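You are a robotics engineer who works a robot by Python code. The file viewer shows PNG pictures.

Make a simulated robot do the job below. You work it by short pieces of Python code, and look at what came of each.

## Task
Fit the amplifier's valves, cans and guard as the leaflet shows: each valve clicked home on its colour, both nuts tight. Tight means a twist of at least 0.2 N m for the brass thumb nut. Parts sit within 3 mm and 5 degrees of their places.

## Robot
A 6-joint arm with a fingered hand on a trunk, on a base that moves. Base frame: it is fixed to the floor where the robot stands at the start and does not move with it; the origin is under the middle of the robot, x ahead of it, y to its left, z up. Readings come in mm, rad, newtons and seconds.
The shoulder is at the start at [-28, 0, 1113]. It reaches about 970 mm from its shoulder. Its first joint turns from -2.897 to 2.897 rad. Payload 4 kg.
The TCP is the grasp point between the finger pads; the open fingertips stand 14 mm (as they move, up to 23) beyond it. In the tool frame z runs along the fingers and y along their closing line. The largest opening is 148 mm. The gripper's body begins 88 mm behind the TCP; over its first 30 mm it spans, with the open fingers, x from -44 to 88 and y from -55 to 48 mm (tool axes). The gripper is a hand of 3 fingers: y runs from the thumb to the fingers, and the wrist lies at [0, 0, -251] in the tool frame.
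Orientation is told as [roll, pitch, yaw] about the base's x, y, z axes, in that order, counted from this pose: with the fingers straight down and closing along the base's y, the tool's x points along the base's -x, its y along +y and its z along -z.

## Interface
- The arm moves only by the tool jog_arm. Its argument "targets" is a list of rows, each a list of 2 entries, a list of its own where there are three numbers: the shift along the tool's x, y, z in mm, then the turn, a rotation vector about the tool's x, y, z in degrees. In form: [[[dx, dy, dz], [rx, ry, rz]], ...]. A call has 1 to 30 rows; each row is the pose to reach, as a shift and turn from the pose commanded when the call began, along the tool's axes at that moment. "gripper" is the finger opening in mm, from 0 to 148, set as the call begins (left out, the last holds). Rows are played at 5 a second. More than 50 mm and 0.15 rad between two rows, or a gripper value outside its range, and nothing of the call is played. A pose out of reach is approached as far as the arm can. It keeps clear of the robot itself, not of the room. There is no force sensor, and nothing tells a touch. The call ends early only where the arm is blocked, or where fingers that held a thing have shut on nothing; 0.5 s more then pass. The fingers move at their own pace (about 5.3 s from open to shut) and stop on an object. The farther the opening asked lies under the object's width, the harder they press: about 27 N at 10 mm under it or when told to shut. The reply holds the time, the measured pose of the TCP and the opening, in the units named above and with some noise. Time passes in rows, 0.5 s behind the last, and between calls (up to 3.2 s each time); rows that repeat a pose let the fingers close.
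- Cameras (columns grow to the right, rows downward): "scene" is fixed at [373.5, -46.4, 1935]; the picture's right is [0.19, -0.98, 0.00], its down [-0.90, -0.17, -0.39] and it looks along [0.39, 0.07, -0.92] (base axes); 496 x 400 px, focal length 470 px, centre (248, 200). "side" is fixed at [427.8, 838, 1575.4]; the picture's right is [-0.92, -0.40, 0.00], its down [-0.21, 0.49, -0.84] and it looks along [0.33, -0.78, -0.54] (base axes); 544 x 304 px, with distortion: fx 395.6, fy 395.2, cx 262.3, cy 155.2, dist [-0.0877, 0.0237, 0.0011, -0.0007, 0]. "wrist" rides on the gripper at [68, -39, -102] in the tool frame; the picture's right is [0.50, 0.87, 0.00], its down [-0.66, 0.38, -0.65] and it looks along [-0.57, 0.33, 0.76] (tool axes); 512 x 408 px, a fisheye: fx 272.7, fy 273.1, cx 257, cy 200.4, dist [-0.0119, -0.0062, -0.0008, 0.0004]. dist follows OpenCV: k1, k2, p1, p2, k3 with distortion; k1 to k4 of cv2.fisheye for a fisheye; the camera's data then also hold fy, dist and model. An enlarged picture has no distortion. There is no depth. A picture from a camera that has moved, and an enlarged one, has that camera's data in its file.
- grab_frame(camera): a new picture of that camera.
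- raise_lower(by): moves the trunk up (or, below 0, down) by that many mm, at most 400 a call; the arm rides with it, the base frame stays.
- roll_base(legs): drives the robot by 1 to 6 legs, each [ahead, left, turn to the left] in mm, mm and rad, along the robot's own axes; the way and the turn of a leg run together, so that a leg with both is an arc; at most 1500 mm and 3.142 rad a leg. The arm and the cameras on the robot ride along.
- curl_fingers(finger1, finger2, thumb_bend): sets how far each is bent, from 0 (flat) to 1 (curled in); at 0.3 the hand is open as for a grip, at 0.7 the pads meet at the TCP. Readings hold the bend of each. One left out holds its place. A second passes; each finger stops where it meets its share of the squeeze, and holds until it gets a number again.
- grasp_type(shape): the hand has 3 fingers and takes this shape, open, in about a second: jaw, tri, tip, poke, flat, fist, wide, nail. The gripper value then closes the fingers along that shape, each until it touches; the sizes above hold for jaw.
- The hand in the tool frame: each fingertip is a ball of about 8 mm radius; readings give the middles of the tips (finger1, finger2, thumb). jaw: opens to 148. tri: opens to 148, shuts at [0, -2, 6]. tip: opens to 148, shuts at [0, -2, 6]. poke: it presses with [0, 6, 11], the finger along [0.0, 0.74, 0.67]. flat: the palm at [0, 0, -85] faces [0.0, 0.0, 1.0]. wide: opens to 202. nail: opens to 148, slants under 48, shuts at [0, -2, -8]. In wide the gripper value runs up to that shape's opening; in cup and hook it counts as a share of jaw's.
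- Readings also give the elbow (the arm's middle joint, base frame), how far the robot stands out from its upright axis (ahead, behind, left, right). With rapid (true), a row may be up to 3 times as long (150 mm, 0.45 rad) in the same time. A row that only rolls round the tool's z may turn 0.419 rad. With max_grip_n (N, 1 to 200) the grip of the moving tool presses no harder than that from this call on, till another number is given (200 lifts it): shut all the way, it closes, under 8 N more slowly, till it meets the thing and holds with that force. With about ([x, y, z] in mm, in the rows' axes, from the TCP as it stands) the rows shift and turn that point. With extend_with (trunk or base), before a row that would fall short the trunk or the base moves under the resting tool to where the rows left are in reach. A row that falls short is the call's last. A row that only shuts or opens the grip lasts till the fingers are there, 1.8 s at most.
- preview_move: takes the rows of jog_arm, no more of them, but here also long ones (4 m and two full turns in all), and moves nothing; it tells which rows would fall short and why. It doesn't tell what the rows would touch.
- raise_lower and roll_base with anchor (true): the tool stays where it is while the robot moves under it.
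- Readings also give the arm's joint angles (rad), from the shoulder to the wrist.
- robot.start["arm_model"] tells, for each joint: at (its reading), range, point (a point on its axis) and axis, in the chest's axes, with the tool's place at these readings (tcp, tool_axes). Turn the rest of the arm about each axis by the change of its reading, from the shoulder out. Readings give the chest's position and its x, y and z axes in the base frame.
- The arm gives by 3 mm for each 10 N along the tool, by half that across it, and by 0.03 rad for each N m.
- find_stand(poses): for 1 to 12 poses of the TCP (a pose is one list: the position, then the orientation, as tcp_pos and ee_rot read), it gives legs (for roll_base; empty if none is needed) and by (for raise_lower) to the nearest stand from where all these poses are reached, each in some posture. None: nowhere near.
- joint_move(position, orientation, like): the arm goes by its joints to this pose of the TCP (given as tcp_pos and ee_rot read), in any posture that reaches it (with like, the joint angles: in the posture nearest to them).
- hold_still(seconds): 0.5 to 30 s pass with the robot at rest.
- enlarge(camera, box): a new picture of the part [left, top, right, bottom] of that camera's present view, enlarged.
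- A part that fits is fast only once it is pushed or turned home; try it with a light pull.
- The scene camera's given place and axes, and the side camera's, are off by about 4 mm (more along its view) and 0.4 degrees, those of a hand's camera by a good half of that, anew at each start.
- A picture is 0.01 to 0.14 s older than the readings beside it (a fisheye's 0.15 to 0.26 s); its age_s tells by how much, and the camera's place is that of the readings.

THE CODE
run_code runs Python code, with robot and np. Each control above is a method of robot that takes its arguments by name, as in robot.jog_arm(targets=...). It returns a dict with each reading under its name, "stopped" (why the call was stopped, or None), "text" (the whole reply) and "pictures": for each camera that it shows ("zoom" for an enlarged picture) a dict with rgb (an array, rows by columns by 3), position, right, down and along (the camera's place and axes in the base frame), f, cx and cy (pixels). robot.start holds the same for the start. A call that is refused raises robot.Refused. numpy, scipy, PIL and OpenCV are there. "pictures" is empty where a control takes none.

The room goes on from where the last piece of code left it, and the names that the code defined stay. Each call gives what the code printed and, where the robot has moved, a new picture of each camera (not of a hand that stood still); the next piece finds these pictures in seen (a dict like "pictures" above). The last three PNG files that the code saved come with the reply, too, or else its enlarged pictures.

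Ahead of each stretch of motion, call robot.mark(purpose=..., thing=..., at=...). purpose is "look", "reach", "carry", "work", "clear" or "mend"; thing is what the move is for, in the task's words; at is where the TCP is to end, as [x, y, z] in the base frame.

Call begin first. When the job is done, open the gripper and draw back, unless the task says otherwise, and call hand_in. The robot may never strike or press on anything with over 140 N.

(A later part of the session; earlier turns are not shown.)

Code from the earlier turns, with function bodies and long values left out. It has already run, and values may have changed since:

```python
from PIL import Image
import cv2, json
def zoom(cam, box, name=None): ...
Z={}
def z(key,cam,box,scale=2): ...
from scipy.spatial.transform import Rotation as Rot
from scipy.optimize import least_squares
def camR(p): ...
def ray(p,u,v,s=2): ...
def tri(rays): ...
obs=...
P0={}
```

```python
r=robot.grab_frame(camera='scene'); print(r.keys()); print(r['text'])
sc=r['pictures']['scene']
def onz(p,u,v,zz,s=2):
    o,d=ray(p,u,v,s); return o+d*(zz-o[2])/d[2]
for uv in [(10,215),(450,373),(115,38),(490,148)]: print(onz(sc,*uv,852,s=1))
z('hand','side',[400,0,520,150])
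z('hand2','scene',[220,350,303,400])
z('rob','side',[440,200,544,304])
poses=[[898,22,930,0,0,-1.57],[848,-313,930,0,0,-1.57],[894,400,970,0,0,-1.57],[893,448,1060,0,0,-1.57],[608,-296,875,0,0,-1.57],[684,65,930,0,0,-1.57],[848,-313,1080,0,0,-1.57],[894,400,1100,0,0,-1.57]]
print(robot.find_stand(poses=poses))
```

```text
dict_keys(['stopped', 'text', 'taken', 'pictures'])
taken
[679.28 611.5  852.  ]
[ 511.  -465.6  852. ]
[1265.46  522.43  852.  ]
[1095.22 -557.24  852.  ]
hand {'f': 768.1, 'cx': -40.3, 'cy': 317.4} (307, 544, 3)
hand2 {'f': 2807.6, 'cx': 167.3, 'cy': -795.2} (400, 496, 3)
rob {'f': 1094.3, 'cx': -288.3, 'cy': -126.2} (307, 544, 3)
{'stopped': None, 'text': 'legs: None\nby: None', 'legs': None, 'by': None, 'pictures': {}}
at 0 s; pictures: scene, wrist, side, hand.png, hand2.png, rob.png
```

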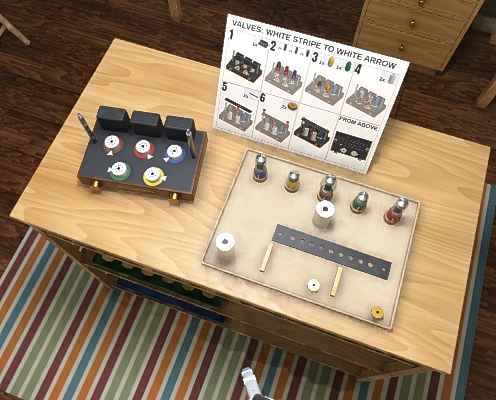

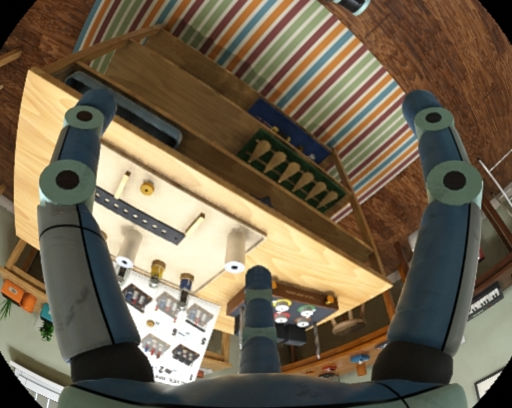

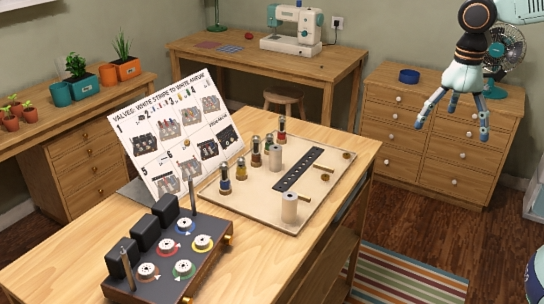

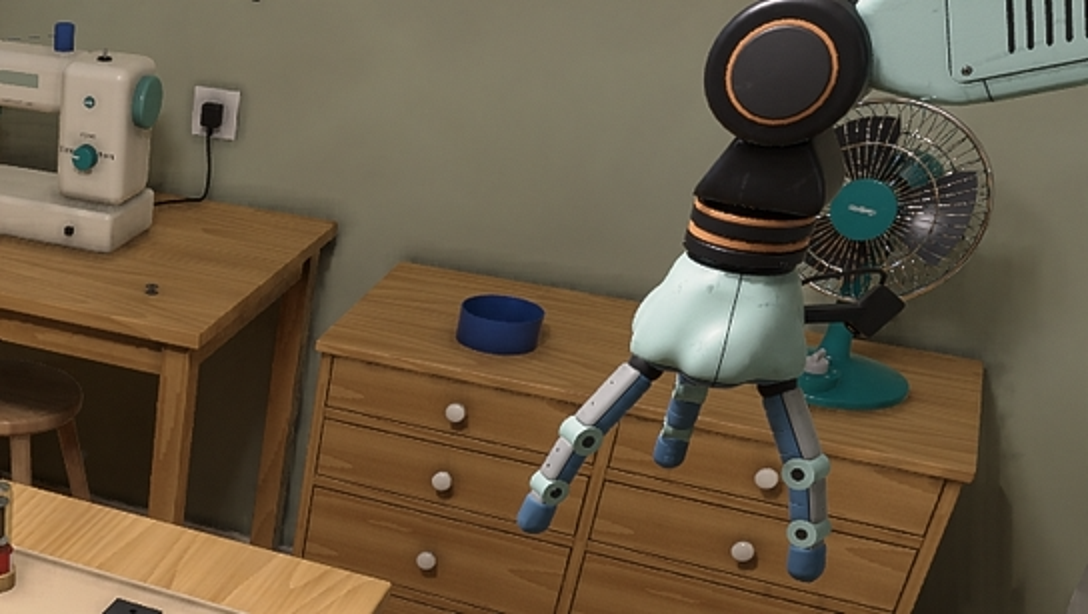

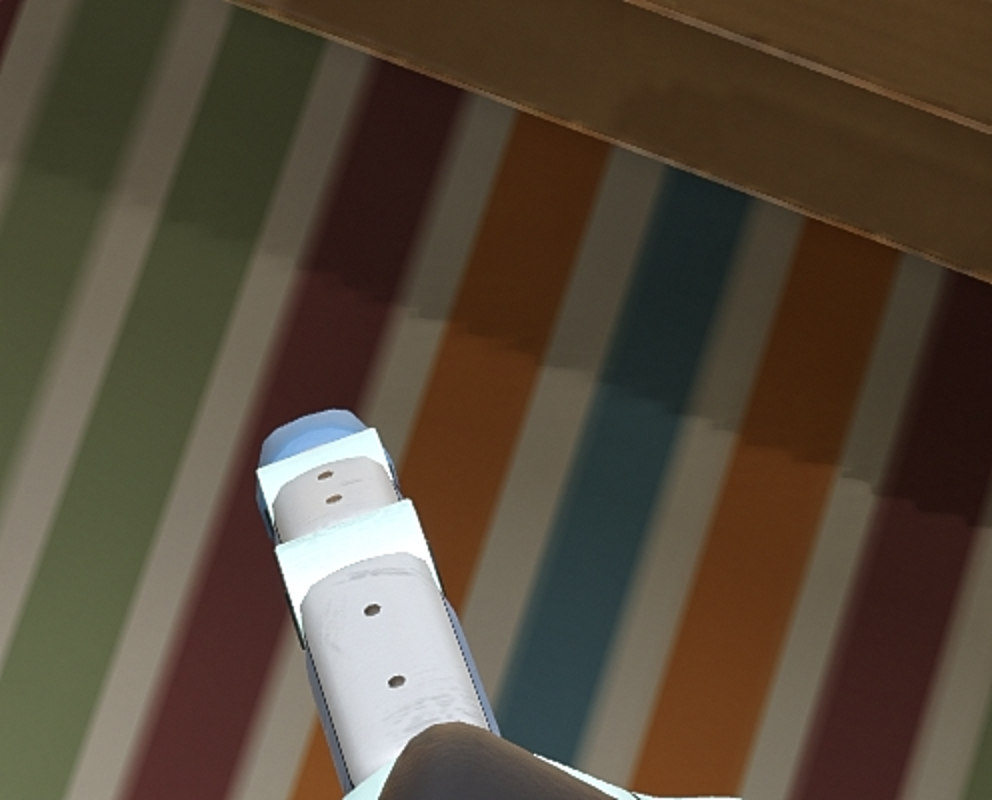

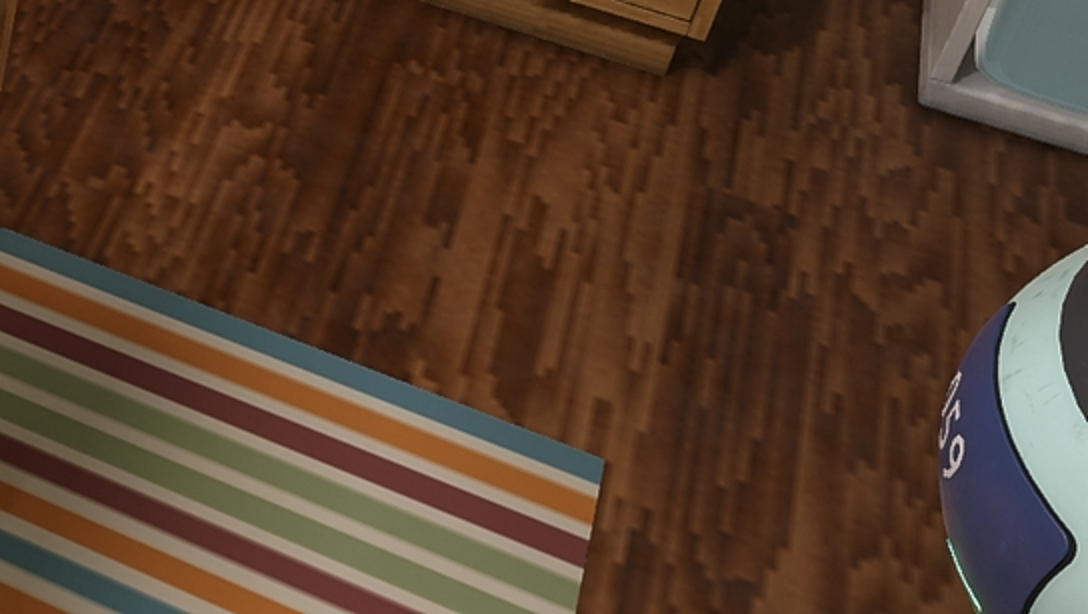

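```python
for ps in [poses[:1],poses[:2],poses[2:4],[poses[0],poses[2],poses[3]],[poses[1],[896,320,1000,0,0,-1.57]],[poses[1],[894,400,1000,0,0,-1.57]],[poses[4],poses[3]]]:
    print([p[:3] for p in ps],robot.find_stand(poses=ps)['text'].replace('\n',' '))
for uv in [(940,460),(1088,245),(1000,305),(985,605)]:
    print([onz(Z['rob'],*uv,zz) for zz in (0,100,200,300,400)])
print(robot.preview_move(targets=[[[-330,80,220],[0,0,90]]])['text'])
print(robot.preview_move(targets=[[[-400,80,220],[0,0,90]]])['text'])
print(robot.preview_move(targets=[[[-480,80,220],[0,0,90]]])['text'])
print(robot.preview_move(targets=[[[-560,80,220],[0,0,90]]])['text'])
print(robot.preview_move(targets=[[[-640,80,220],[0,0,90]]])['text'])
```

```text
[[898, 22, 930]] legs: None by: None
[[898, 22, 930], [848, -313, 930]] legs: None by: None
[[894, 400, 970], [893, 448, 1060]] legs: [[975.0, 1050.0, 0.0], [0.0, 0.0, -1.047]] by: 0.0
[[898, 22, 930], [894, 400, 970], [893, 448, 1060]] legs: None by: None
[[848, -313, 930], [896, 320, 1000]] legs: None by: None
[[848, -313, 930], [894, 400, 1000]] legs: None by: None
[[608, -296, 875], [893, 448, 1060]] legs: None by: None
[array([-294.48, -890.05,    0.  ]), array([-248.63, -780.36,  100.  ]), array([-202.79, -670.67,  200.  ]), array([-156.94, -560.98,  300.  ]), array([-111.09, -451.29,  400.  ])]
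[array([ -466.2 , -1249.54,     0.  ]), array([ -409.46, -1117.03,   100.  ]), array([-352.71, -984.53,  200.  ]), array([-295.96, -852.02,  300.  ]), array([-239.21, -719.51,  400.  ])]
[array([ -373.35, -1123.53,     0.  ]), array([-322.49, -999.02,  100.  ]), array([-271.64, -874.51,  200.  ]), array([-220.79, -750.  ,  300.  ]), array([-169.93, -625.49,  400.  ])]
[array([-307.71, -734.01,    0.  ]), array([-261.02, -634.23,  100.  ]), array([-214.34, -534.44,  200.  ]), array([-167.65, -434.66,  300.  ]), array([-120.96, -334.87,  400.  ])]
every row is in reach
fingertips at the last pose, as now bent (base frame): [[707.0, 70.0, 927.0], [707.0, -72.0, 927.0], [584.0, -1.0, 927.0]]
would fall short: row 1 (row 1: the arm is stretched; short by 53.0 mm and 0.175 rad; no clear posture reaches the last pose from here; it does with the base 100.0 mm ahead and 0.0 to the left; it does with the tool turned by [0.0, -0.524, 0.0] rad about the base axes; with extend_with the robot looks for a place from which the rows are in reach)
fingertips at the last pose, as now bent (base frame): [[777.0, 70.0, 927.0], [777.0, -72.0, 927.0], [654.0, -1.0, 927.0]]
would fall short: row 1 (row 1: the arm is stretched; short by 146.0 mm and 0.419 rad; no clear posture reaches the last pose from here; it does with the base 200.0 mm ahead and 0.0 to the left; with extend_with the robot looks for a place from which the rows are in reach)
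fingertips at the last pose, as now bent (base frame): [[857.0, 70.0, 927.0], [857.0, -72.0, 927.0], [734.0, -1.0, 927.0]]
would fall short: row 1 (row 1: the arm is stretched; short by 234.0 mm and 0.611 rad; no clear posture reaches the last pose from here; it does with the base 300.0 mm ahead and 0.0 to the left; with extend_with the robot looks for a place from which the rows are in reach)
fingertips at the last pose, as now bent (base frame): [[937.0, 70.0, 927.0], [937.0, -72.0, 927.0], [814.0, -1.0, 927.0]]
would fall short: row 1 (row 1: the arm is stretched; short by 321.0 mm and 0.75 rad; no clear posture reaches the last pose from here; it does with the base 450.0 mm ahead and 0.0 to the left; with extend_with the robot looks for a place from which the rows are in reach)
fingertips at the last pose, as now bent (base frame): [[1017.0, 70.0, 927.0], [1017.0, -72.0, 927.0], [894.0, -1.0, 927.0]]
at 0 s; pictures: scene, wrist, side
```

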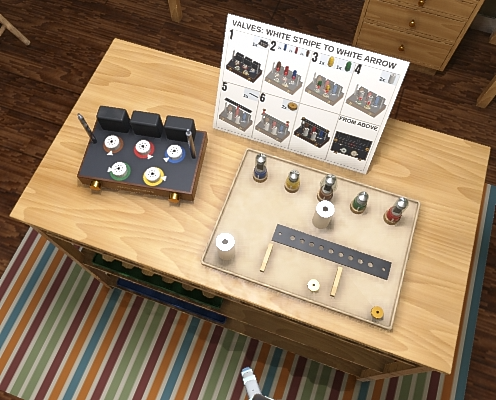

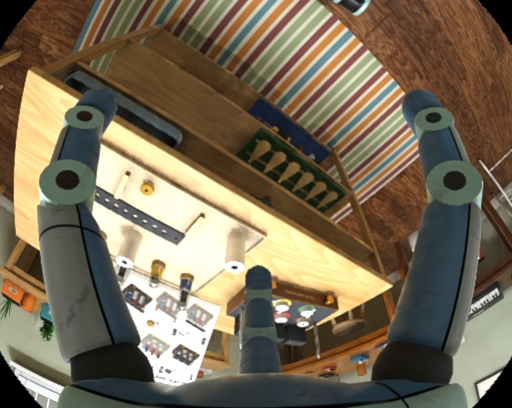

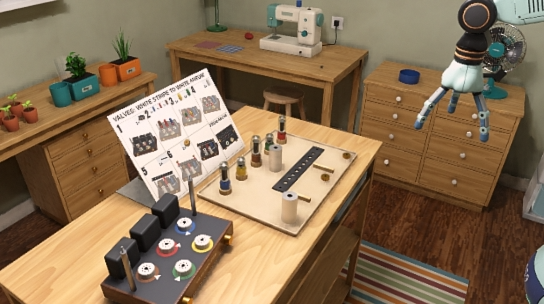

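```python
w=seen['wrist']; print({k:v for k,v in w.items() if k!='rgb'})
p=z('w1','wrist',[280,0,440,110]); print({k:v for k,v in p.items() if k!='rgb'})
p=z('w2','wrist',[20,10,400,330])
for x in (700,750,780,800,820,850,870):
    print(x,robot.find_stand(poses=[[x,22,930,0,0,-1.57]])['text'].replace('\n',' '))
for zz in (900,960,1000,1050):
    print(zz,robot.find_stand(poses=[[898,22,zz,0,0,-1.57]])['text'].replace('\n',' '))
```

```text
{'position': array([ 267.9, -121.1, 1256.1]), 'right': array([-0.5 ,  0.87,  0.  ]), 'down': array([0.66, 0.38, 0.65]), 'along': array([ 0.57,  0.33, -0.76]), 'f': 272.7, 'cx': 257.0, 'cy': 200.4, 'fy': 273.1, 'dist': array([-0.01, -0.01, -0.  ,  0.  ]), 'model': 'fisheye', 'age_s': 0.19}
w1 {'f': 514.4, 'cx': -45.4, 'cy': 649.2} (512, 512, 3)
{'position': array([ 267.9, -121.1, 1256.1]), 'right': array([-0.5 ,  0.87,  0.  ]), 'down': array([0.66, 0.38, 0.65]), 'along': array([ 0.57,  0.33, -0.76]), 'f': 514.4, 'cx': -45.4, 'cy': 649.2, 'age_s': 0.19}
w2 {'f': 176.2, 'cx': 377.6, 'cy': 377.6} (512, 512, 3)
700 legs: [[75.0, 0.0, 0.0]] by: 0.0
750 legs: None by: None
780 legs: None by: None
800 legs: None by: None
820 legs: None by: None
850 legs: None by: None
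870 legs: None by: None
900 legs: None by: None
960 legs: None by: None
1000 legs: None by: None
1050 legs: None by: None
at 0 s; pictures: scene, wrist, side, w1.png, w2.png
```

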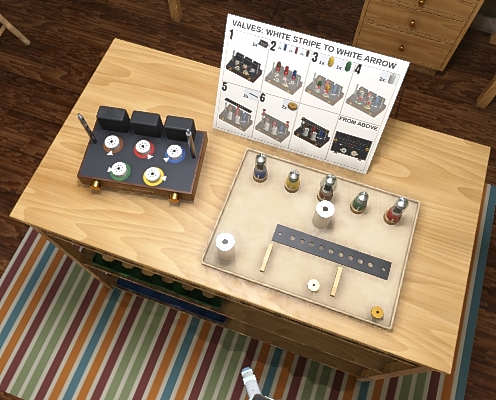

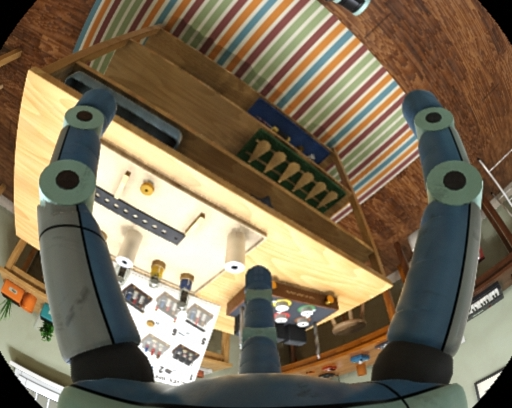

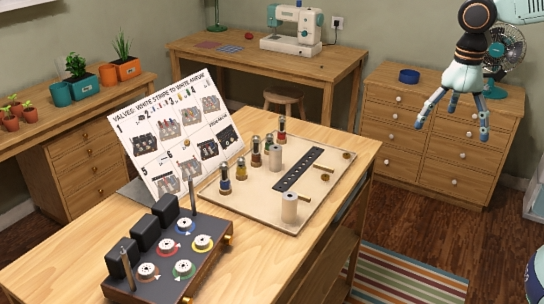

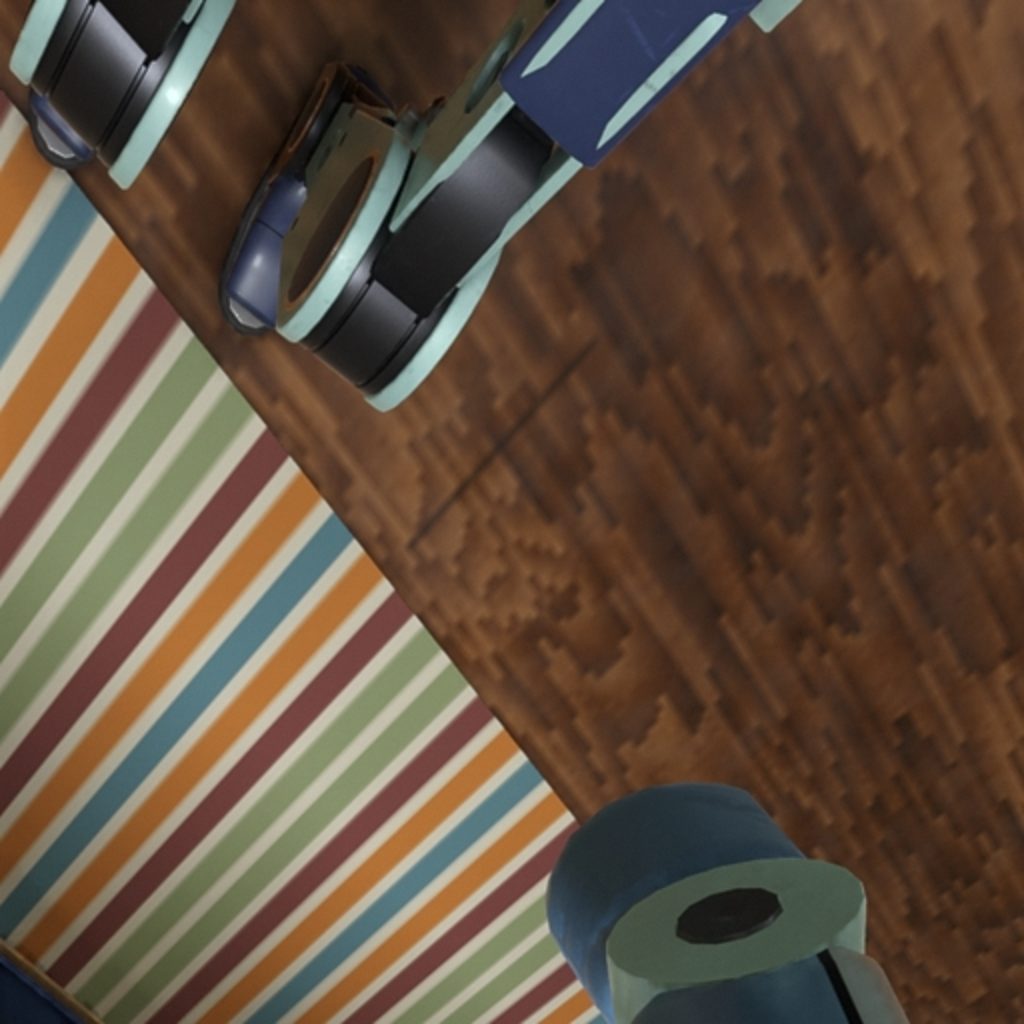

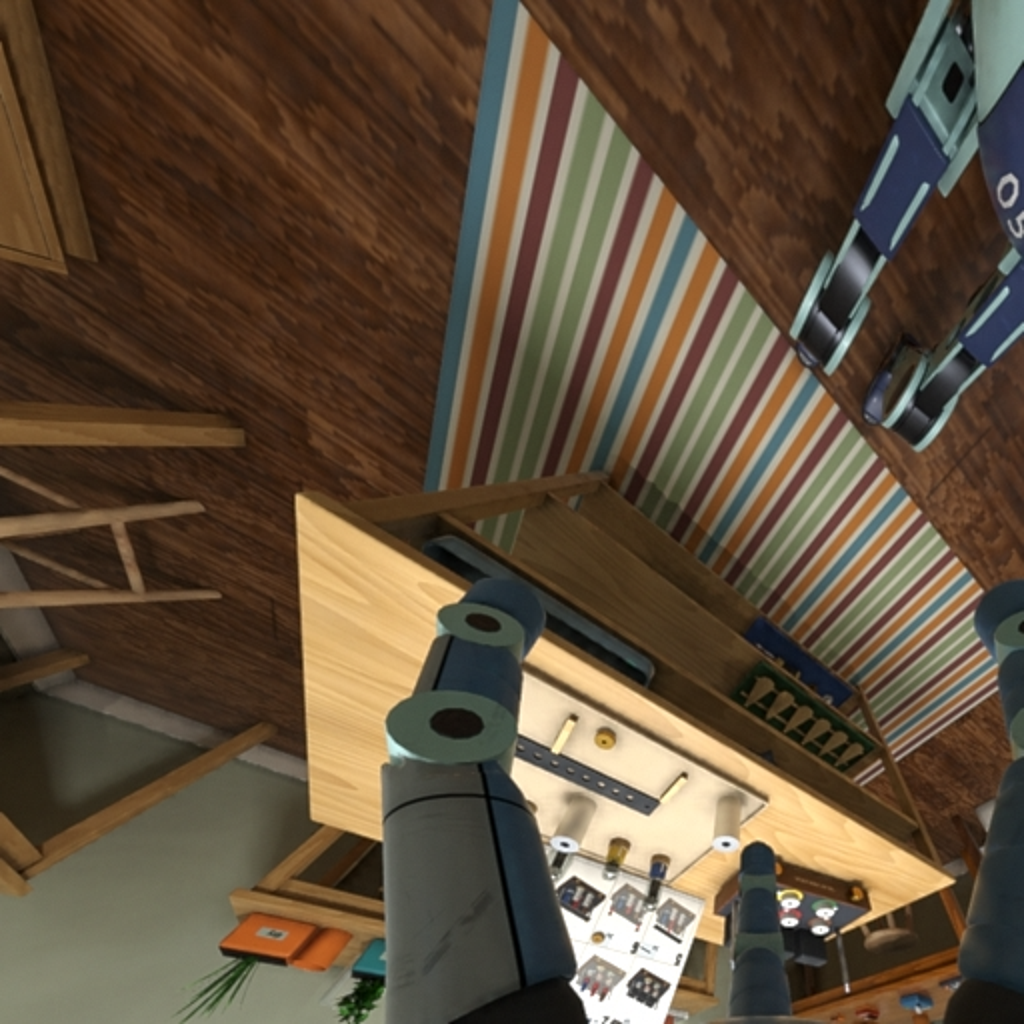

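```python
for uv in [(385,410),(125,188),(240,333),(60,168)]:
    print(uv,[onz(Z['w1'],*uv,zz) for zz in (0,300,400,500)])
for uv in [(978,125),(985,190),(1015,250)]:
    print(uv,[onz(Z['w2'],*uv,zz) for zz in (700,800,900)])
print('label 5',tri([ray(Z['w2'],1018,222),ray(Z['rob'],950,425)]))
print('leg foot',onz(Z['w2'],604,478,0), 'leg foot L',onz(Z['w2'],860,686,0))
print('corner',onz(Z['w2'],298,492,852),onz(Z['w2'],952,882,852))
z('t1','side',[270,130,400,304])
z('t2','scene',[0,200,260,400])
```

```text
(385, 410) [array([ 48.04, 260.96,   0.  ]), array([100.55, 169.71, 300.  ]), array([118.05, 139.29, 400.  ]), array([135.56, 108.88, 500.  ])]
(125, 188) [array([ 56.05, -34.02,   0.  ]), array([106.65, -54.82, 300.  ]), array([123.51, -61.75, 400.  ]), array([140.38, -68.69, 500.  ])]
(240, 333) [array([ 75.4 , 109.41,   0.  ]), array([121.38,  54.35, 300.  ]), array([136.7,  36. , 400. ]), array([152.03,  17.65, 500.  ])]
(60, 168) [array([ 73.88, -87.65,   0.  ]), array([120.22, -95.64, 300.  ]), array([135.67, -98.3 , 400.  ]), array([ 151.11, -100.96,  500.  ])]
(978, 125) [array([  1.42, -63.35, 700.  ]), array([ 49.34, -73.74, 800.  ]), array([ 97.26, -84.12, 900.  ])]
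(985, 190) [array([ 17.84, -32.74, 700.  ]), array([ 62.81, -48.63, 800.  ]), array([107.77, -64.52, 900.  ])]
(1015, 250) [array([ 24.12,  18.39, 700.  ]), array([ 67.96,  -6.69, 800.  ]), array([111.79, -31.78, 900.  ])]
label 5 (array([ 69.62, -19.94, 815.76]), [np.float64(2.935109966972216), np.float64(2.9351099669722327)])
leg foot [ 529.04 -458.75    0.  ] leg foot L [677.94 603.46   0.  ]
corner [ 502.64 -471.08  852.  ] [673.78 612.89 852.  ]
t1 {'f': 683.9, 'cx': 143.5, 'cy': 44.1} (307, 544, 3)
t2 {'f': 896.3, 'cx': 473.1, 'cy': 18.5} (400, 496, 3)
at 0 s; pictures: t1.png, t2.png
```

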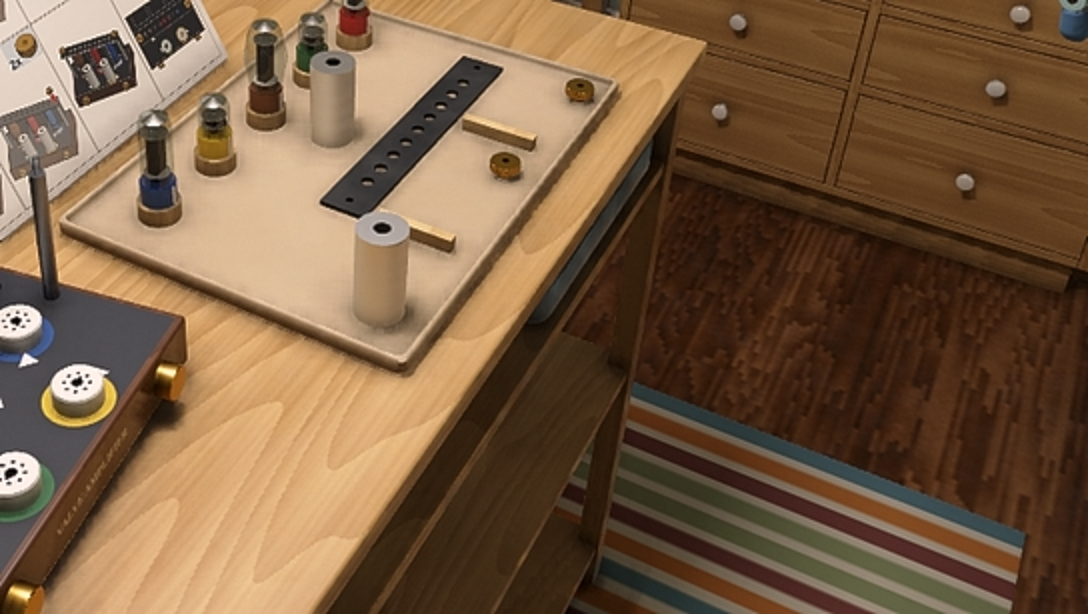

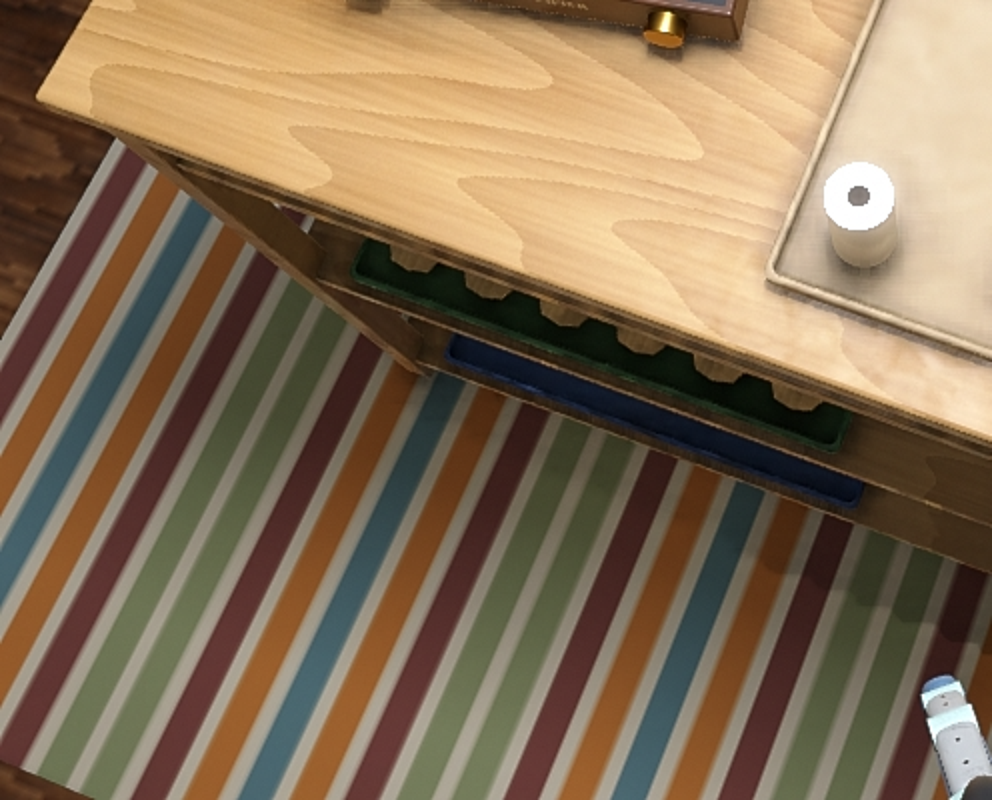

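```python
from scipy import ndimage as ndi
CORR={'scene':np.zeros(6),'side':np.zeros(6),'wrist':np.zeros(6)}  # camera-frame shift (mm), rotvec (rad)
def pose(p,corr=None):
    c=(corr or CORR)[p['cam']]
    if '_R' not in p: p['_R']=camR(p)
    R=p['_R']
    return np.array(p['position'],float)+R@c[:3], R@Rot.from_rotvec(c[3:]).as_matrix()
def proj(p,X,corr=None):
    o,R=pose(p,corr); Y=(np.asarray(X,float)-o)@R
    if p.get('model')=='fisheye':
        r=np.hypot(Y[...,0],Y[...,1]); th=np.arctan2(r,Y[...,2]); k=p['dist']
        td=th*(1+k[0]*th**2+k[1]*th**4+k[2]*th**6+k[3]*th**8); x=Y[...,0]/r*td;y=Y[...,1]/r*td
    else:
        x=Y[...,0]/Y[...,2];y=Y[...,1]/Y[...,2]
        if 'dist' in p:
            k=p['dist'];r2=x*x+y*y;g=1+k[0]*r2+k[1]*r2**2+k[4]*r2**3
            x,y=x*g+2*k[2]*x*y+k[3]*(r2+2*x*x),y*g+k[2]*(r2+2*y*y)+2*k[3]*x*y
    return np.stack([x*p['f']+p['cx'],y*p.get('fy',p['f'])+p['cy']],-1)
def ray(p,u,v,s=2):
    o,R=pose(p); d=R@np.array([(u/s-p['cx'])/p['f'],(v/s-p['cy'])/p.get('fy',p['f']),1.])
    return o,d/np.linalg.norm(d)
for k,p in Z.items(): p['cam']={400:'scene',307:'side',512:'wrist'}[p['rgb'].shape[0]]
def frame(cam):
    p=robot.grab_frame(camera=cam)['pictures'][cam]; p['cam']=cam; return p
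FR={c:frame(c) for c in ('scene','side')}
def look(cam,X,half):
    f=frame(cam) if cam=='wrist' else FR[cam]
    X=np.asarray(X,float);o,R=pose(f); d=X-o; d/=np.linalg.norm(d)
    a=np.cross(d,R[:,1]);a/=np.linalg.norm(a);b=np.cross(d,a)
    t=np.linspace(0,2*np.pi,16)[:,None]
    uv=proj(f,X+half*(np.cos(t)*a+np.sin(t)*b)); H,W=f['rgb'].shape[:2]
    box=[max(0,int(uv[:,0].min())),max(0,int(uv[:,1].min())),min(W,int(uv[:,0].max())+1),min(H,int(uv[:,1].max())+1)]
    p=zoom(cam,box);p['cam']=cam;return p
def ortho(p,C,half,res=0.1):
    # picture up = +x, picture left = +y
    n=int(2*half/res); g=(np.arange(n)+.5)*res-half
    X=np.stack([C[0]-g[:,None]+0*g[None,:],C[1]-g[None,:]+0*g[:,None],np.full((n,n),float(C[2]))],-1)
    uv=(proj(p,X)-.5).astype(np.float32)
    return cv2.remap(p['rgb'],uv[...,0],uv[...,1],cv2.INTER_CUBIC)
def sample(p,X):
    uv=proj(p,X)-.5
    return np.stack([ndi.map_coordinates(p['rgb'][...,c].astype(float),[uv[...,1],uv[...,0]],order=1,cval=np.nan) for c in range(3)],-1)
def sock_fit(p,C,ang):
    # template fit of the 8 pin holes and the centre hole
    res=0.1;half=22
    O=ortho(p,C,half,res).astype(np.float32).mean(-1)
    n=240;g=(np.arange(n)+.5)*res-12; xx=-g[:,None]+0*g[None,:];yy=-g[None,:]+0*g[:,None]
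    def T(a,rp=8.75,dx=0,dy=0,s=.3):
        t=1/(1+np.exp((np.hypot(xx-dx,yy-dy)-4.1)/s))
        t=np.maximum(t,1/(1+np.exp((np.hypot(xx-dx-4.8*np.cos(a),yy-dy-4.8*np.sin(a))-1.3)/s)))
        for i in range(8):
            b=a+np.pi/8+i*np.pi/4
            t+=1/(1+np.exp((np.hypot(xx-dx-rp*np.cos(b),yy-dy-rp*np.sin(b))-1.5)/s))
        return t
    m=cv2.matchTemplate(O,-T(np.radians(ang)).astype(np.float32),cv2.TM_CCOEFF_NORMED)
    i,j=np.unravel_index(m.argmax(),m.shape); sub=O[i:i+n,j:j+n]
    c=np.array([C[0]-((i+n/2)*res-half),C[1]-((j+n/2)*res-half)])
    f=lambda q:(q[5]-q[6]*T(*q[:5])-sub)[::2,::2].ravel()
    q=least_squares(f,[np.radians(ang),8.75,0,0,.3,240,220]).x
    X=np.array([c[0]+q[2],c[1]+q[3],C[2]])
    return X,np.degrees(q[0]),q[1],m.max()
KEY={'brown':181.2,'red':226.2,'blue':136.2,'green':91.2,'yellow':271.2}
OB=[]  # (name, picture, uv, sigma_mm)
def slim(p): return {k:v for k,v in p.items() if k!='rgb'}
for c in KEY:
    for cam in ('scene','side','wrist'):
        try:
            p=look(cam,P0['sock_'+c],30)
        except Exception as e: print(c,cam,e);continue
        X,a,rp,sc_=sock_fit(p,P0['sock_'+c],KEY[c]); print(c,cam,X,round(a,1),round(rp,2),round(sc_,2))
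        if sc_>0.8: OB.append(('sock_'+c,slim(p),proj(p,X),0.1))
def show(p,name,scale=2,marks=(),curves=()):
    im=cv2.resize(p['rgb'],None,fx=scale,fy=scale,interpolation=cv2.INTER_CUBIC)
    for X in marks:
        u,v=proj(p,X)*scale-.5; cv2.drawMarker(im,(int(round(u)),int(round(v))),(255,0,255),cv2.MARKER_CROSS,9,1)
    for Cv in curves:
        for u,v in proj(p,Cv)*scale-.5:
            if abs(u)<1e4 and abs(v)<1e4: cv2.circle(im,(int(round(u*16)),int(round(v*16))),14,(0,255,0),-1,cv2.LINE_AA,4)
    Image.fromarray(im).save(name+'.png'); Z[name]=p; return im
show(look('wrist',[720,-80,880],150),'w3')
show(look('wrist',[860,350,930],120),'w4');
```

```text
brown scene [896.63 400.7  912.07] 181.2 8.74 0.97
brown side [891.34 400.37 912.07] 181.8 8.76 0.96
brown wrist [903.37 415.14 912.07] 251.1 -2.56 0.2
red scene [898.03 320.14 912.54] 226.2 8.74 0.97
red side [893.6  320.13 912.54] 226.8 8.75 0.96
red wrist [904.82 331.93 912.54] 226.4 8.95 0.38
blue scene [899.42 239.85 912.98] 136.2 8.73 0.97
blue side [895.68 240.01 912.98] 136.8 8.76 0.97
blue wrist [904.32 243.15 912.98] 128.5 14.02 0.23
green scene [826.59 360.69 913.07] 91.2 8.73 0.97
green side [821.48 360.48 913.07] 91.8 8.76 0.96
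green wrist [830.84 372.77 913.07] 91.5 8.97 0.28
yellow scene [828.1  276.31 913.53] 271.2 8.72 0.97
yellow side [823.78 276.2  913.53] 271.8 8.75 0.97
yellow wrist [832.33 285.79 913.53] 271.4 8.95 0.98
at 0 s; pictures: w3.png, w4.png
```

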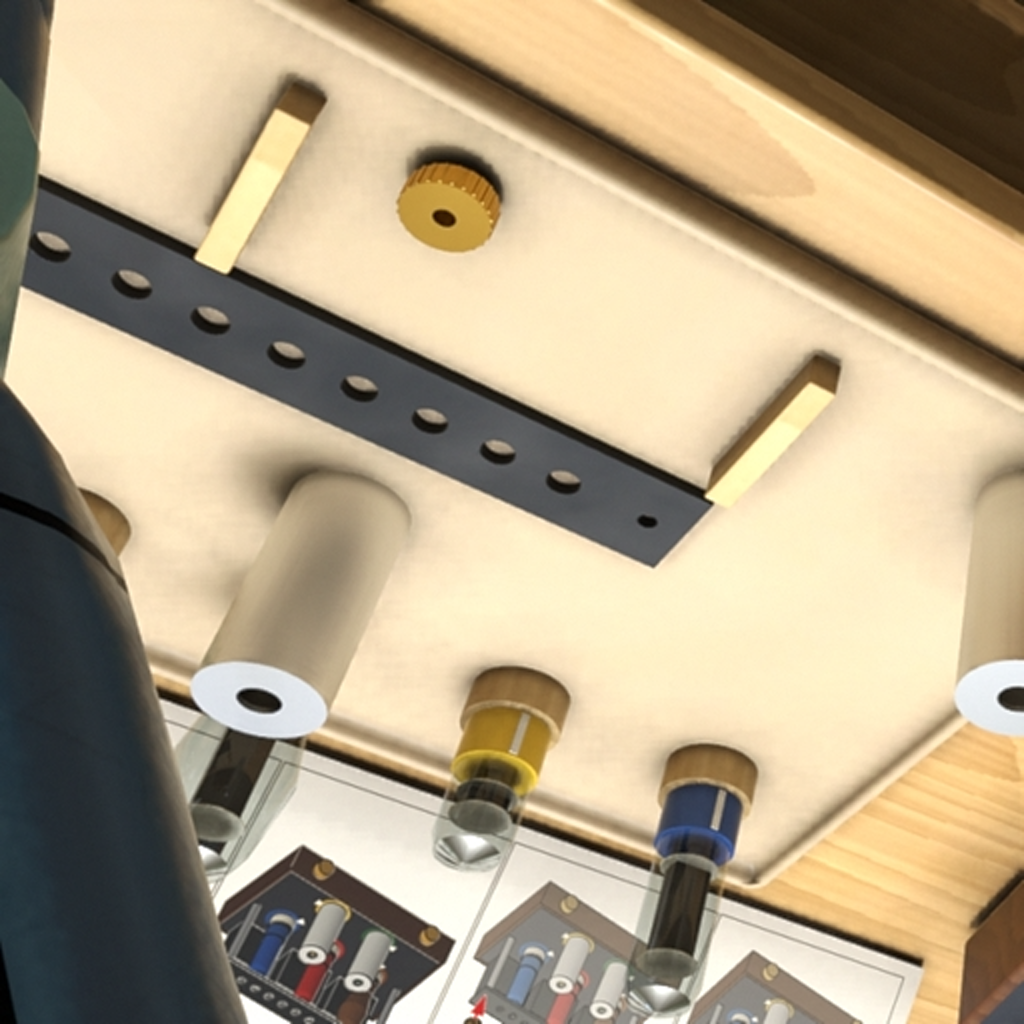

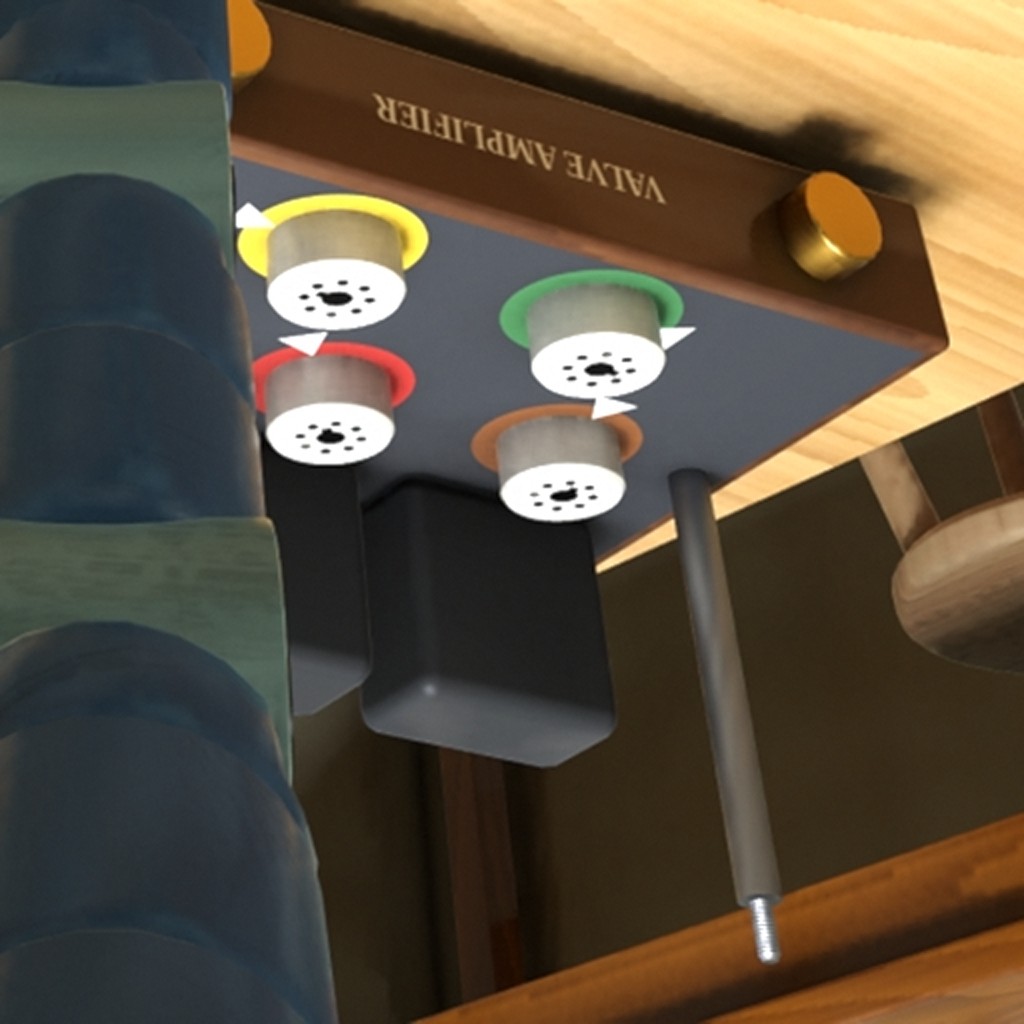

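```python
OB=[o for o in OB if o[1]['cam']!='wrist']
for k,o in obs.items():
    if k.startswith('sock'): continue
    for a,u,v in o: OB.append((k,slim(Z[a]),np.array([u,v])/2,0.7 if k.startswith('v_') else 0.25))
def addob(key,d,sig=0.25):
    for k,uv in d.items(): OB.append((k,slim(Z[key]),np.array(uv)/2,sig))
for c,uv in {'yellow':(337,298),'red':(331,437),'green':(599,369),'brown':(564,495)}.items():
    X0=onz(Z['w4'],*uv,912.8); p=look('wrist',X0,30); X,a,rp,s_=sock_fit(p,X0,KEY[c]);print(c,X,a,rp,s_)
    OB.append(('sock_'+c,slim(p),proj(p,X),0.1))
addob('w4',{'studL':(769.5,959),'arr_red1':(327,332),'arr_red2':(278,341),'arr_brown1':(637,407)})
addob('sB',{'arr_red1':(274,446),'arr_red2':(332,412)});addob('dB',{'arr_red1':(431,440),'arr_red2':(415,392)})
addob('w3',{'nut1':(444,217.5),'gh1':(647,521),'can2':(259,699.5),'gc1':(654,568),'gmid':(286.5,355)})
def vkey(p): return tuple(np.round(p['position'],2))
LEVEL=[['sock_'+c for c in KEY],['studL','studR'],['shL','shR'],[k for k in obs if k.startswith('arr')]+['arr_red1','arr_red2'],['can1','can2'],['nut1','nut2'],['gh1','gh2','gc1','gc3','gc4','gmid']]
FIXED={}
PT={}
def BA(verbose=True):
    global PT
    names=sorted({o[0] for o in OB}); ni={n:i for i,n in enumerate(names)}
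    views=sorted({vkey(o[1]) for o in OB if o[1]['cam']=='wrist'}); vi={v:i for i,v in enumerate(views)}
    X0=np.array([PT[n] if n in PT else (FIXED[n][0] if n in FIXED else tri([ray(o[1],*o[2],s=1) for o in OB if o[0]==n])[0]) for n in names])
    cams=['scene','side','wrist']
    ci=np.array([cams.index(o[1]['cam']) for o in OB]); pi=np.array([ni[o[0]] for o in OB])
    wi=np.array([vi[vkey(o[1])] if o[1]['cam']=='wrist' else len(views) for o in OB])
    R0=np.array([camR(o[1]) for o in OB]);O0=np.array([o[1]['position'] for o in OB],float)
    D=np.array([[(o[2][0]-o[1]['cx'])/o[1]['f'],(o[2][1]-o[1]['cy'])/o[1]['f'],1] for o in OB]);D/=np.linalg.norm(D,axis=1)[:,None]
    sg=np.array([o[3] for o in OB]); nv=len(views)
    def errs(q):
        C=q[:18].reshape(3,6);V=np.vstack([q[18:18+6*nv].reshape(-1,6),np.zeros(6)]);X=q[18+6*nv:].reshape(-1,3)
        c=C[ci]+V[wi]
        o=O0+np.einsum('nij,nj->ni',R0,c[:,:3]); d=np.einsum('nij,nj->ni',R0,Rot.from_rotvec(c[:,3:]).apply(D))
        return np.cross(X[pi]-o,d),C,V,X
    def f(q):
        e,C,V,X=errs(q)
        r=[(e/sg[:,None]).ravel(),(C[:2]/[3,3,5,.005,.005,.005]).ravel(),C[2]/[1.6,1.6,3,.003,.003,.003],(V[:-1]/[.35,.35,.35,.0012,.0012,.0012]).ravel()]
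        for g in LEVEL:
            zz=X[[ni[n] for n in g if n in ni],2]; r.append((zz-zz.mean())/0.05)
        for a,b in [('studL','shL'),('studR','shR')]: r.append((X[ni[a],:2]-X[ni[b],:2])/0.05)
        for n,(Xf,s) in FIXED.items(): r.append((X[ni[n]]-Xf)/s)
        return np.concatenate(r)
    q0=np.concatenate([CORR[c] for c in cams]+[np.zeros(6*nv),X0.ravel()])
    s=least_squares(f,q0,x_scale='jac',loss='soft_l1',f_scale=2.5)
    e,C,V,X=errs(s.x)
    for i,c in enumerate(cams): CORR[c]=C[i]; print(c,C[i,:3],np.degrees(C[i,3:]))
    sd=np.sqrt(np.diag(np.linalg.pinv(s.jac.T@s.jac)))[18+6*nv:].reshape(-1,3)
    PT={n:X[ni[n]] for n in names}
    if verbose:
        for v in views: print('view',v,V[vi[v],:3],V[vi[v],3:]*1000)
        for n in names:
            if not n.startswith('arr'): print(n,PT[n],'sd',sd[ni[n]],np.linalg.norm(e[pi==ni[n]],axis=1))
BA()
```

```text
yellow [833.53 286.64 912.8 ] 271.4355622038987 8.956439350688767 0.9670274
red [904.33 331.59 912.8 ] 226.46613137310305 8.953912545094772 0.9547742
green [831.27 373.11 912.8 ] 91.51623165874162 8.960391105498543 0.9719939
brown [902.2  413.93 912.8 ] 181.36387111441738 8.960850264563845 0.96377254
scene [ 1.65  1.29 -6.16] [-0.14 -0.18 -0.25]
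side [ 0.95 -0.88  0.6 ] [0.1  0.2  0.33]
wrist [0.4  0.37 4.23] [-0.02 -0.02 -0.01]
view (np.float64(267.9), np.float64(-121.1), np.float64(1256.1)) [0.02 0.02 0.05] [-0.07 -0.05 -0.02]
can1 [678.72  65.06 940.62] sd [2.24 1.79 2.51] [0.02 0.02]
can2 [ 799.91 -144.11  940.62] sd [2.68 2.02 2.51] [0.08 0.14 0.13]
gc1 [771.14 -41.5  865.68] sd [2.59 1.91 2.72] [0.22 0.21 0.06]
gc3 [ 727.06 -322.09  865.69] sd [2.69 2.33 2.72] [0.11 0.12]
gc4 [ 683.77 -315.46  865.69] sd [2.58 2.28 2.72] [0.05 0.09]
gh1 [747.45 -52.04 865.69] sd [2.53 1.88 2.72] [0.16 0.11 0.09]
gh2 [ 707.67 -304.9   865.69] sd [2.63 2.27 2.72] [0.14 0.14]
gmid [ 727.46 -178.4   865.69] sd [2.56 2.02 2.72] [0.04 0.09 0.05]
nut1 [ 636.68 -148.29  874.73] sd [2.32 1.88 2.71] [0.05 0.03 0.05]
nut2 [ 603.6  -296.92  874.73] sd [2.4  2.19 2.71] [0.02 0.02]
shL [ 885.14  447.97 1016.7 ] sd [2.75 2.71 2.34] [0.12 0.15]
shR [ 891.59  192.17 1016.7 ] sd [2.74 2.16 2.34] [0.12 0.16]
sock_blue [890.38 240.14 920.27] sd [2.8  2.25 2.54] [0.02 0.03]
sock_brown [886.32 400.04 920.28] sd [2.8  2.6  2.54] [0.06 0.04 0.04]
sock_green [817.32 360.33 920.27] sd [2.58 2.41 2.54] [0.02 0.02 0.02]
sock_red [888.4  320.07 920.27] sd [2.79 2.41 2.54] [0.05 0.04 0.05]
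sock_yellow [819.41 276.32 920.29] sd [2.57 2.23 2.54] [0.03 0.04 0.05]
studL [ 885.14  447.96 1030.26] sd [2.75 2.71 2.31] [0.34 0.37 0.02]
studR [ 891.59  192.18 1030.25] sd [2.74 2.16 2.31] [0.04 0.13]
v_blue [891.85  23.49 965.5 ] sd [2.91 2.13 2.63] [0.37 0.36]
v_brown [ 867.06 -144.39  968.49] sd [2.94 2.21 2.65] [0.26 0.25]
v_green [ 854.56 -228.58  934.41] sd [2.99 2.35 2.75] [0.44 0.43]
v_red [ 841.77 -312.04  964.67] sd [3.03 2.52 2.71] [0.84 0.8 ]
v_yellow [879.09 -60.13 935.58] sd [2.94 2.14 2.72] [0.41 0.4 ]
at 0 s; pictures: 096_zoom.png, 098_zoom.png, 100_zoom.png
```

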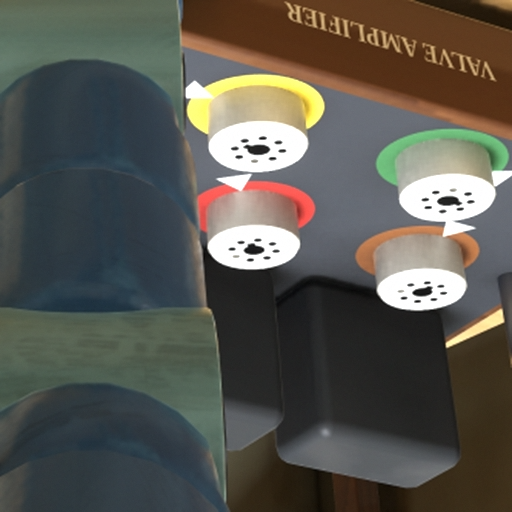

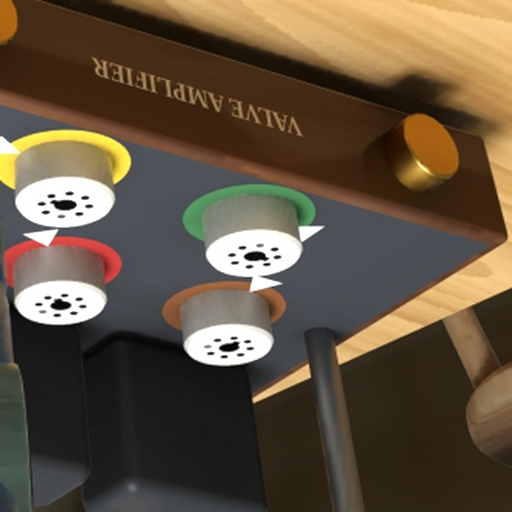

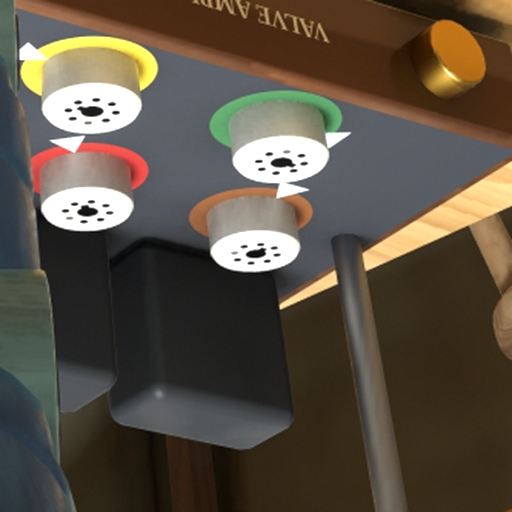

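```python
z('hand0','side',[405,55,500,148]); Z['hand0']['cam']='side'
for k,b in {'f0a':[30,80,150,220],'f0b':[385,80,500,220],'f0c':[215,255,305,385]}.items():
    Z[k]=zoom('wrist',b);Z[k]['cam']='wrist'
th=-0.155; d=np.array([372,132.]); c,s=np.cos(-th/2),np.sin(-th/2)
al=np.array([[c,-s],[s,c]])@d/np.sinc(th/2/np.pi); print(al)
robot.mark(purpose='reach',thing='blue valve',at=[892,23,945])
r=robot.roll_base(legs=[[float(al[0]),float(al[1]),th]]); print(r['text']); last=r
```

```text
hand0 {'f': 1253.0, 'cx': -347.9, 'cy': 330.4} (307, 544, 3)
[361.02 160.57]
time: 6.8
tcp_pos: [660.6, -4.4, 1152.6]
ee_rot: [0.0, 0.0, -0.142]
width: 147.9
shape: jaw
bend: [0.3, 0.3, 0.3]
fingertips: [[71.2, 41.0, 6.2], [-70.9, 41.4, 5.7], [-0.4, -82.4, 5.3]]
joint angles: [0.25, -0.148, 0.0, 1.932, 0.038, 1.218, -1.831]
elbow: [350.0, 126.4, 1490.6]
trunk travel left (down, up): [-263.0, 53.0]
robot x, y, heading: [342.2, 124.6, -0.144]
stands out: [419.0, 286.0, 358.0, 260.0]
chest position: [282.5, 131.0, 1117.8]
chest axes: [[0.9796, -0.1407, -0.1435], [0.1421, 0.9898, 0.0], [0.142, -0.0204, 0.9897]]
stopped in leg 1: the robot was blocked (the scanner: something stands in the base's way); the commanded pose is now the measured one
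at 7 s; pictures: scene, wrist, side, hand0.png
```

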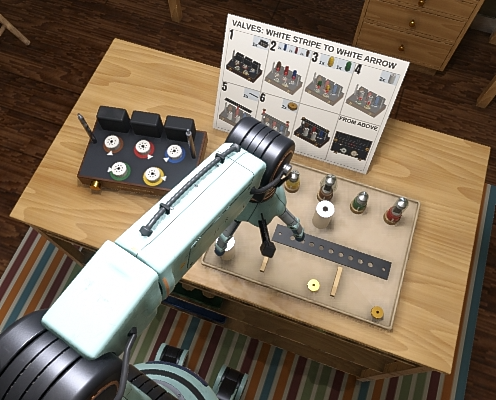

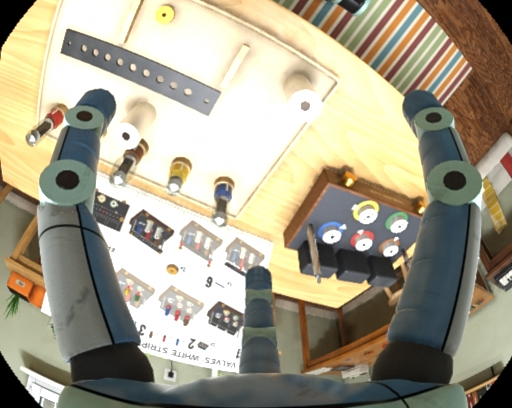

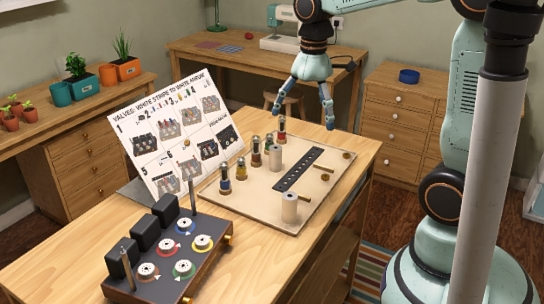

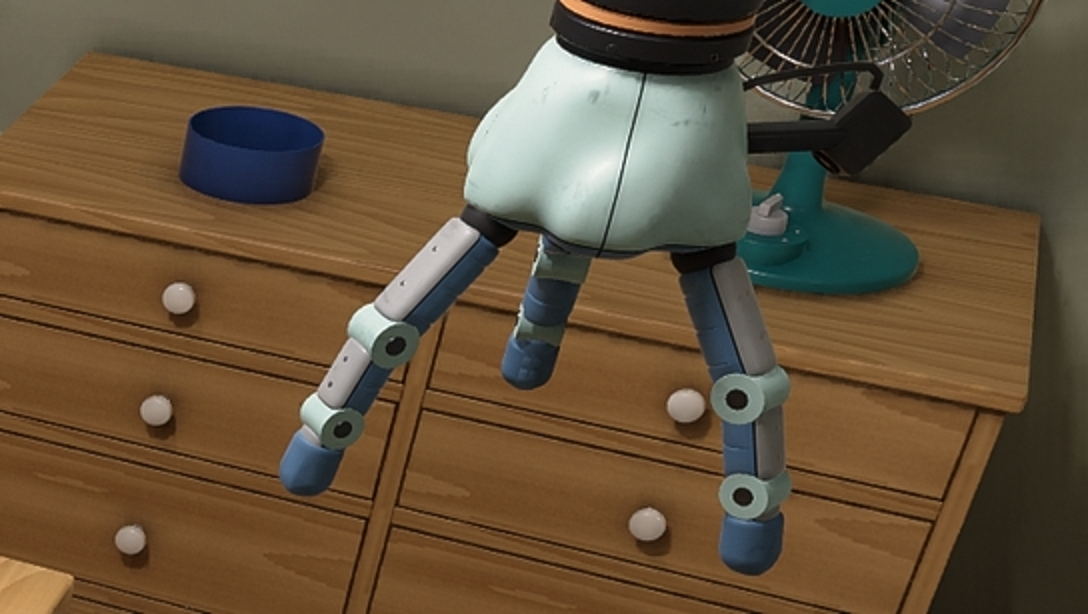

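```python
R_DOWN=np.diag([-1.,1,-1])
def Rtool(rpy): return Rot.from_euler('xyz',rpy).as_matrix()@R_DOWN
def Ryaw(deg): return Rtool([0,0,np.radians(deg)])
w=frame('wrist');print(w['position'], np.array(last['tcp_pos'])+Rtool(last['ee_rot'])@np.array([68,-39,-102]), repr(last['tcp_pos']), [float(x) for x in last['ee_rot']], [float(x) for x in w['along']])
w0=robot.start['pictures']['wrist']
for ww,rr in((w0,robot.start),(w,last)):
    Rt=Rtool(rr['ee_rot']);print(Rt.T@(ww['position']-np.array(rr['tcp_pos'])), (Rt.T@camR(ww)*1000).ravel())
CMD=[np.array(last['tcp_pos'],float),Rtool(last['ee_rot'])]
def row(Pw,Rw,base=None):
    p0,R0=base or CMD
    return [[float(x) for x in R0.T@(np.asarray(Pw,float)-p0)],[float(x) for x in Rot.from_matrix(R0.T@Rw).as_rotvec(degrees=True)]]
for P,y in [([842,-312,945],-39),([842,-312,1000],-39),([842,-312,1040],-39),([885,448,1040],-90),([885,448,1080],-90),([885,448,1110],-90),([679,65,930],-90),([637,-148,875],-90)]:
    print(P,robot.preview_move(targets=[row(P,Ryaw(y))])['text'].split('\n')[0])
show(look('wrist',[860,320,930],170),'w5',marks=[PT[k] for k in PT])
show(look('wrist',[770,-80,890],190),'w6',marks=[PT[k] for k in PT]);
show(look('wrist',[885,-20,910],80),'w7',marks=[PT[k] for k in PT]);
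```

```text
[ 586.7  -33.5 1255.5] [ 587.77  -33.38 1254.6 ] [660.6, -4.4, 1152.6] [0.0, 0.0, -0.142] [0.606, 0.2438, -0.7572]
[  68.06  -40.27 -101.57] [ 500.05 -654.96 -566.56  866.    378.62  326.64    0.57 -653.98  756.52]
[  69.04  -39.27 -102.9 ] [ 500.09 -655.94 -565.38  865.97  378.29  327.1    -0.68 -653.18  757.2 ]
[842, -312, 945] every row is in reach
[842, -312, 1000] every row is in reach
[842, -312, 1040] every row is in reach
[885, 448, 1040] every row is in reach
[885, 448, 1080] every row is in reach
[885, 448, 1110] every row is in reach
[679, 65, 930] every row is in reach
[637, -148, 875] every row is in reach
at 7 s; pictures: scene, wrist, side, w5.png, w6.png, w7.png
```

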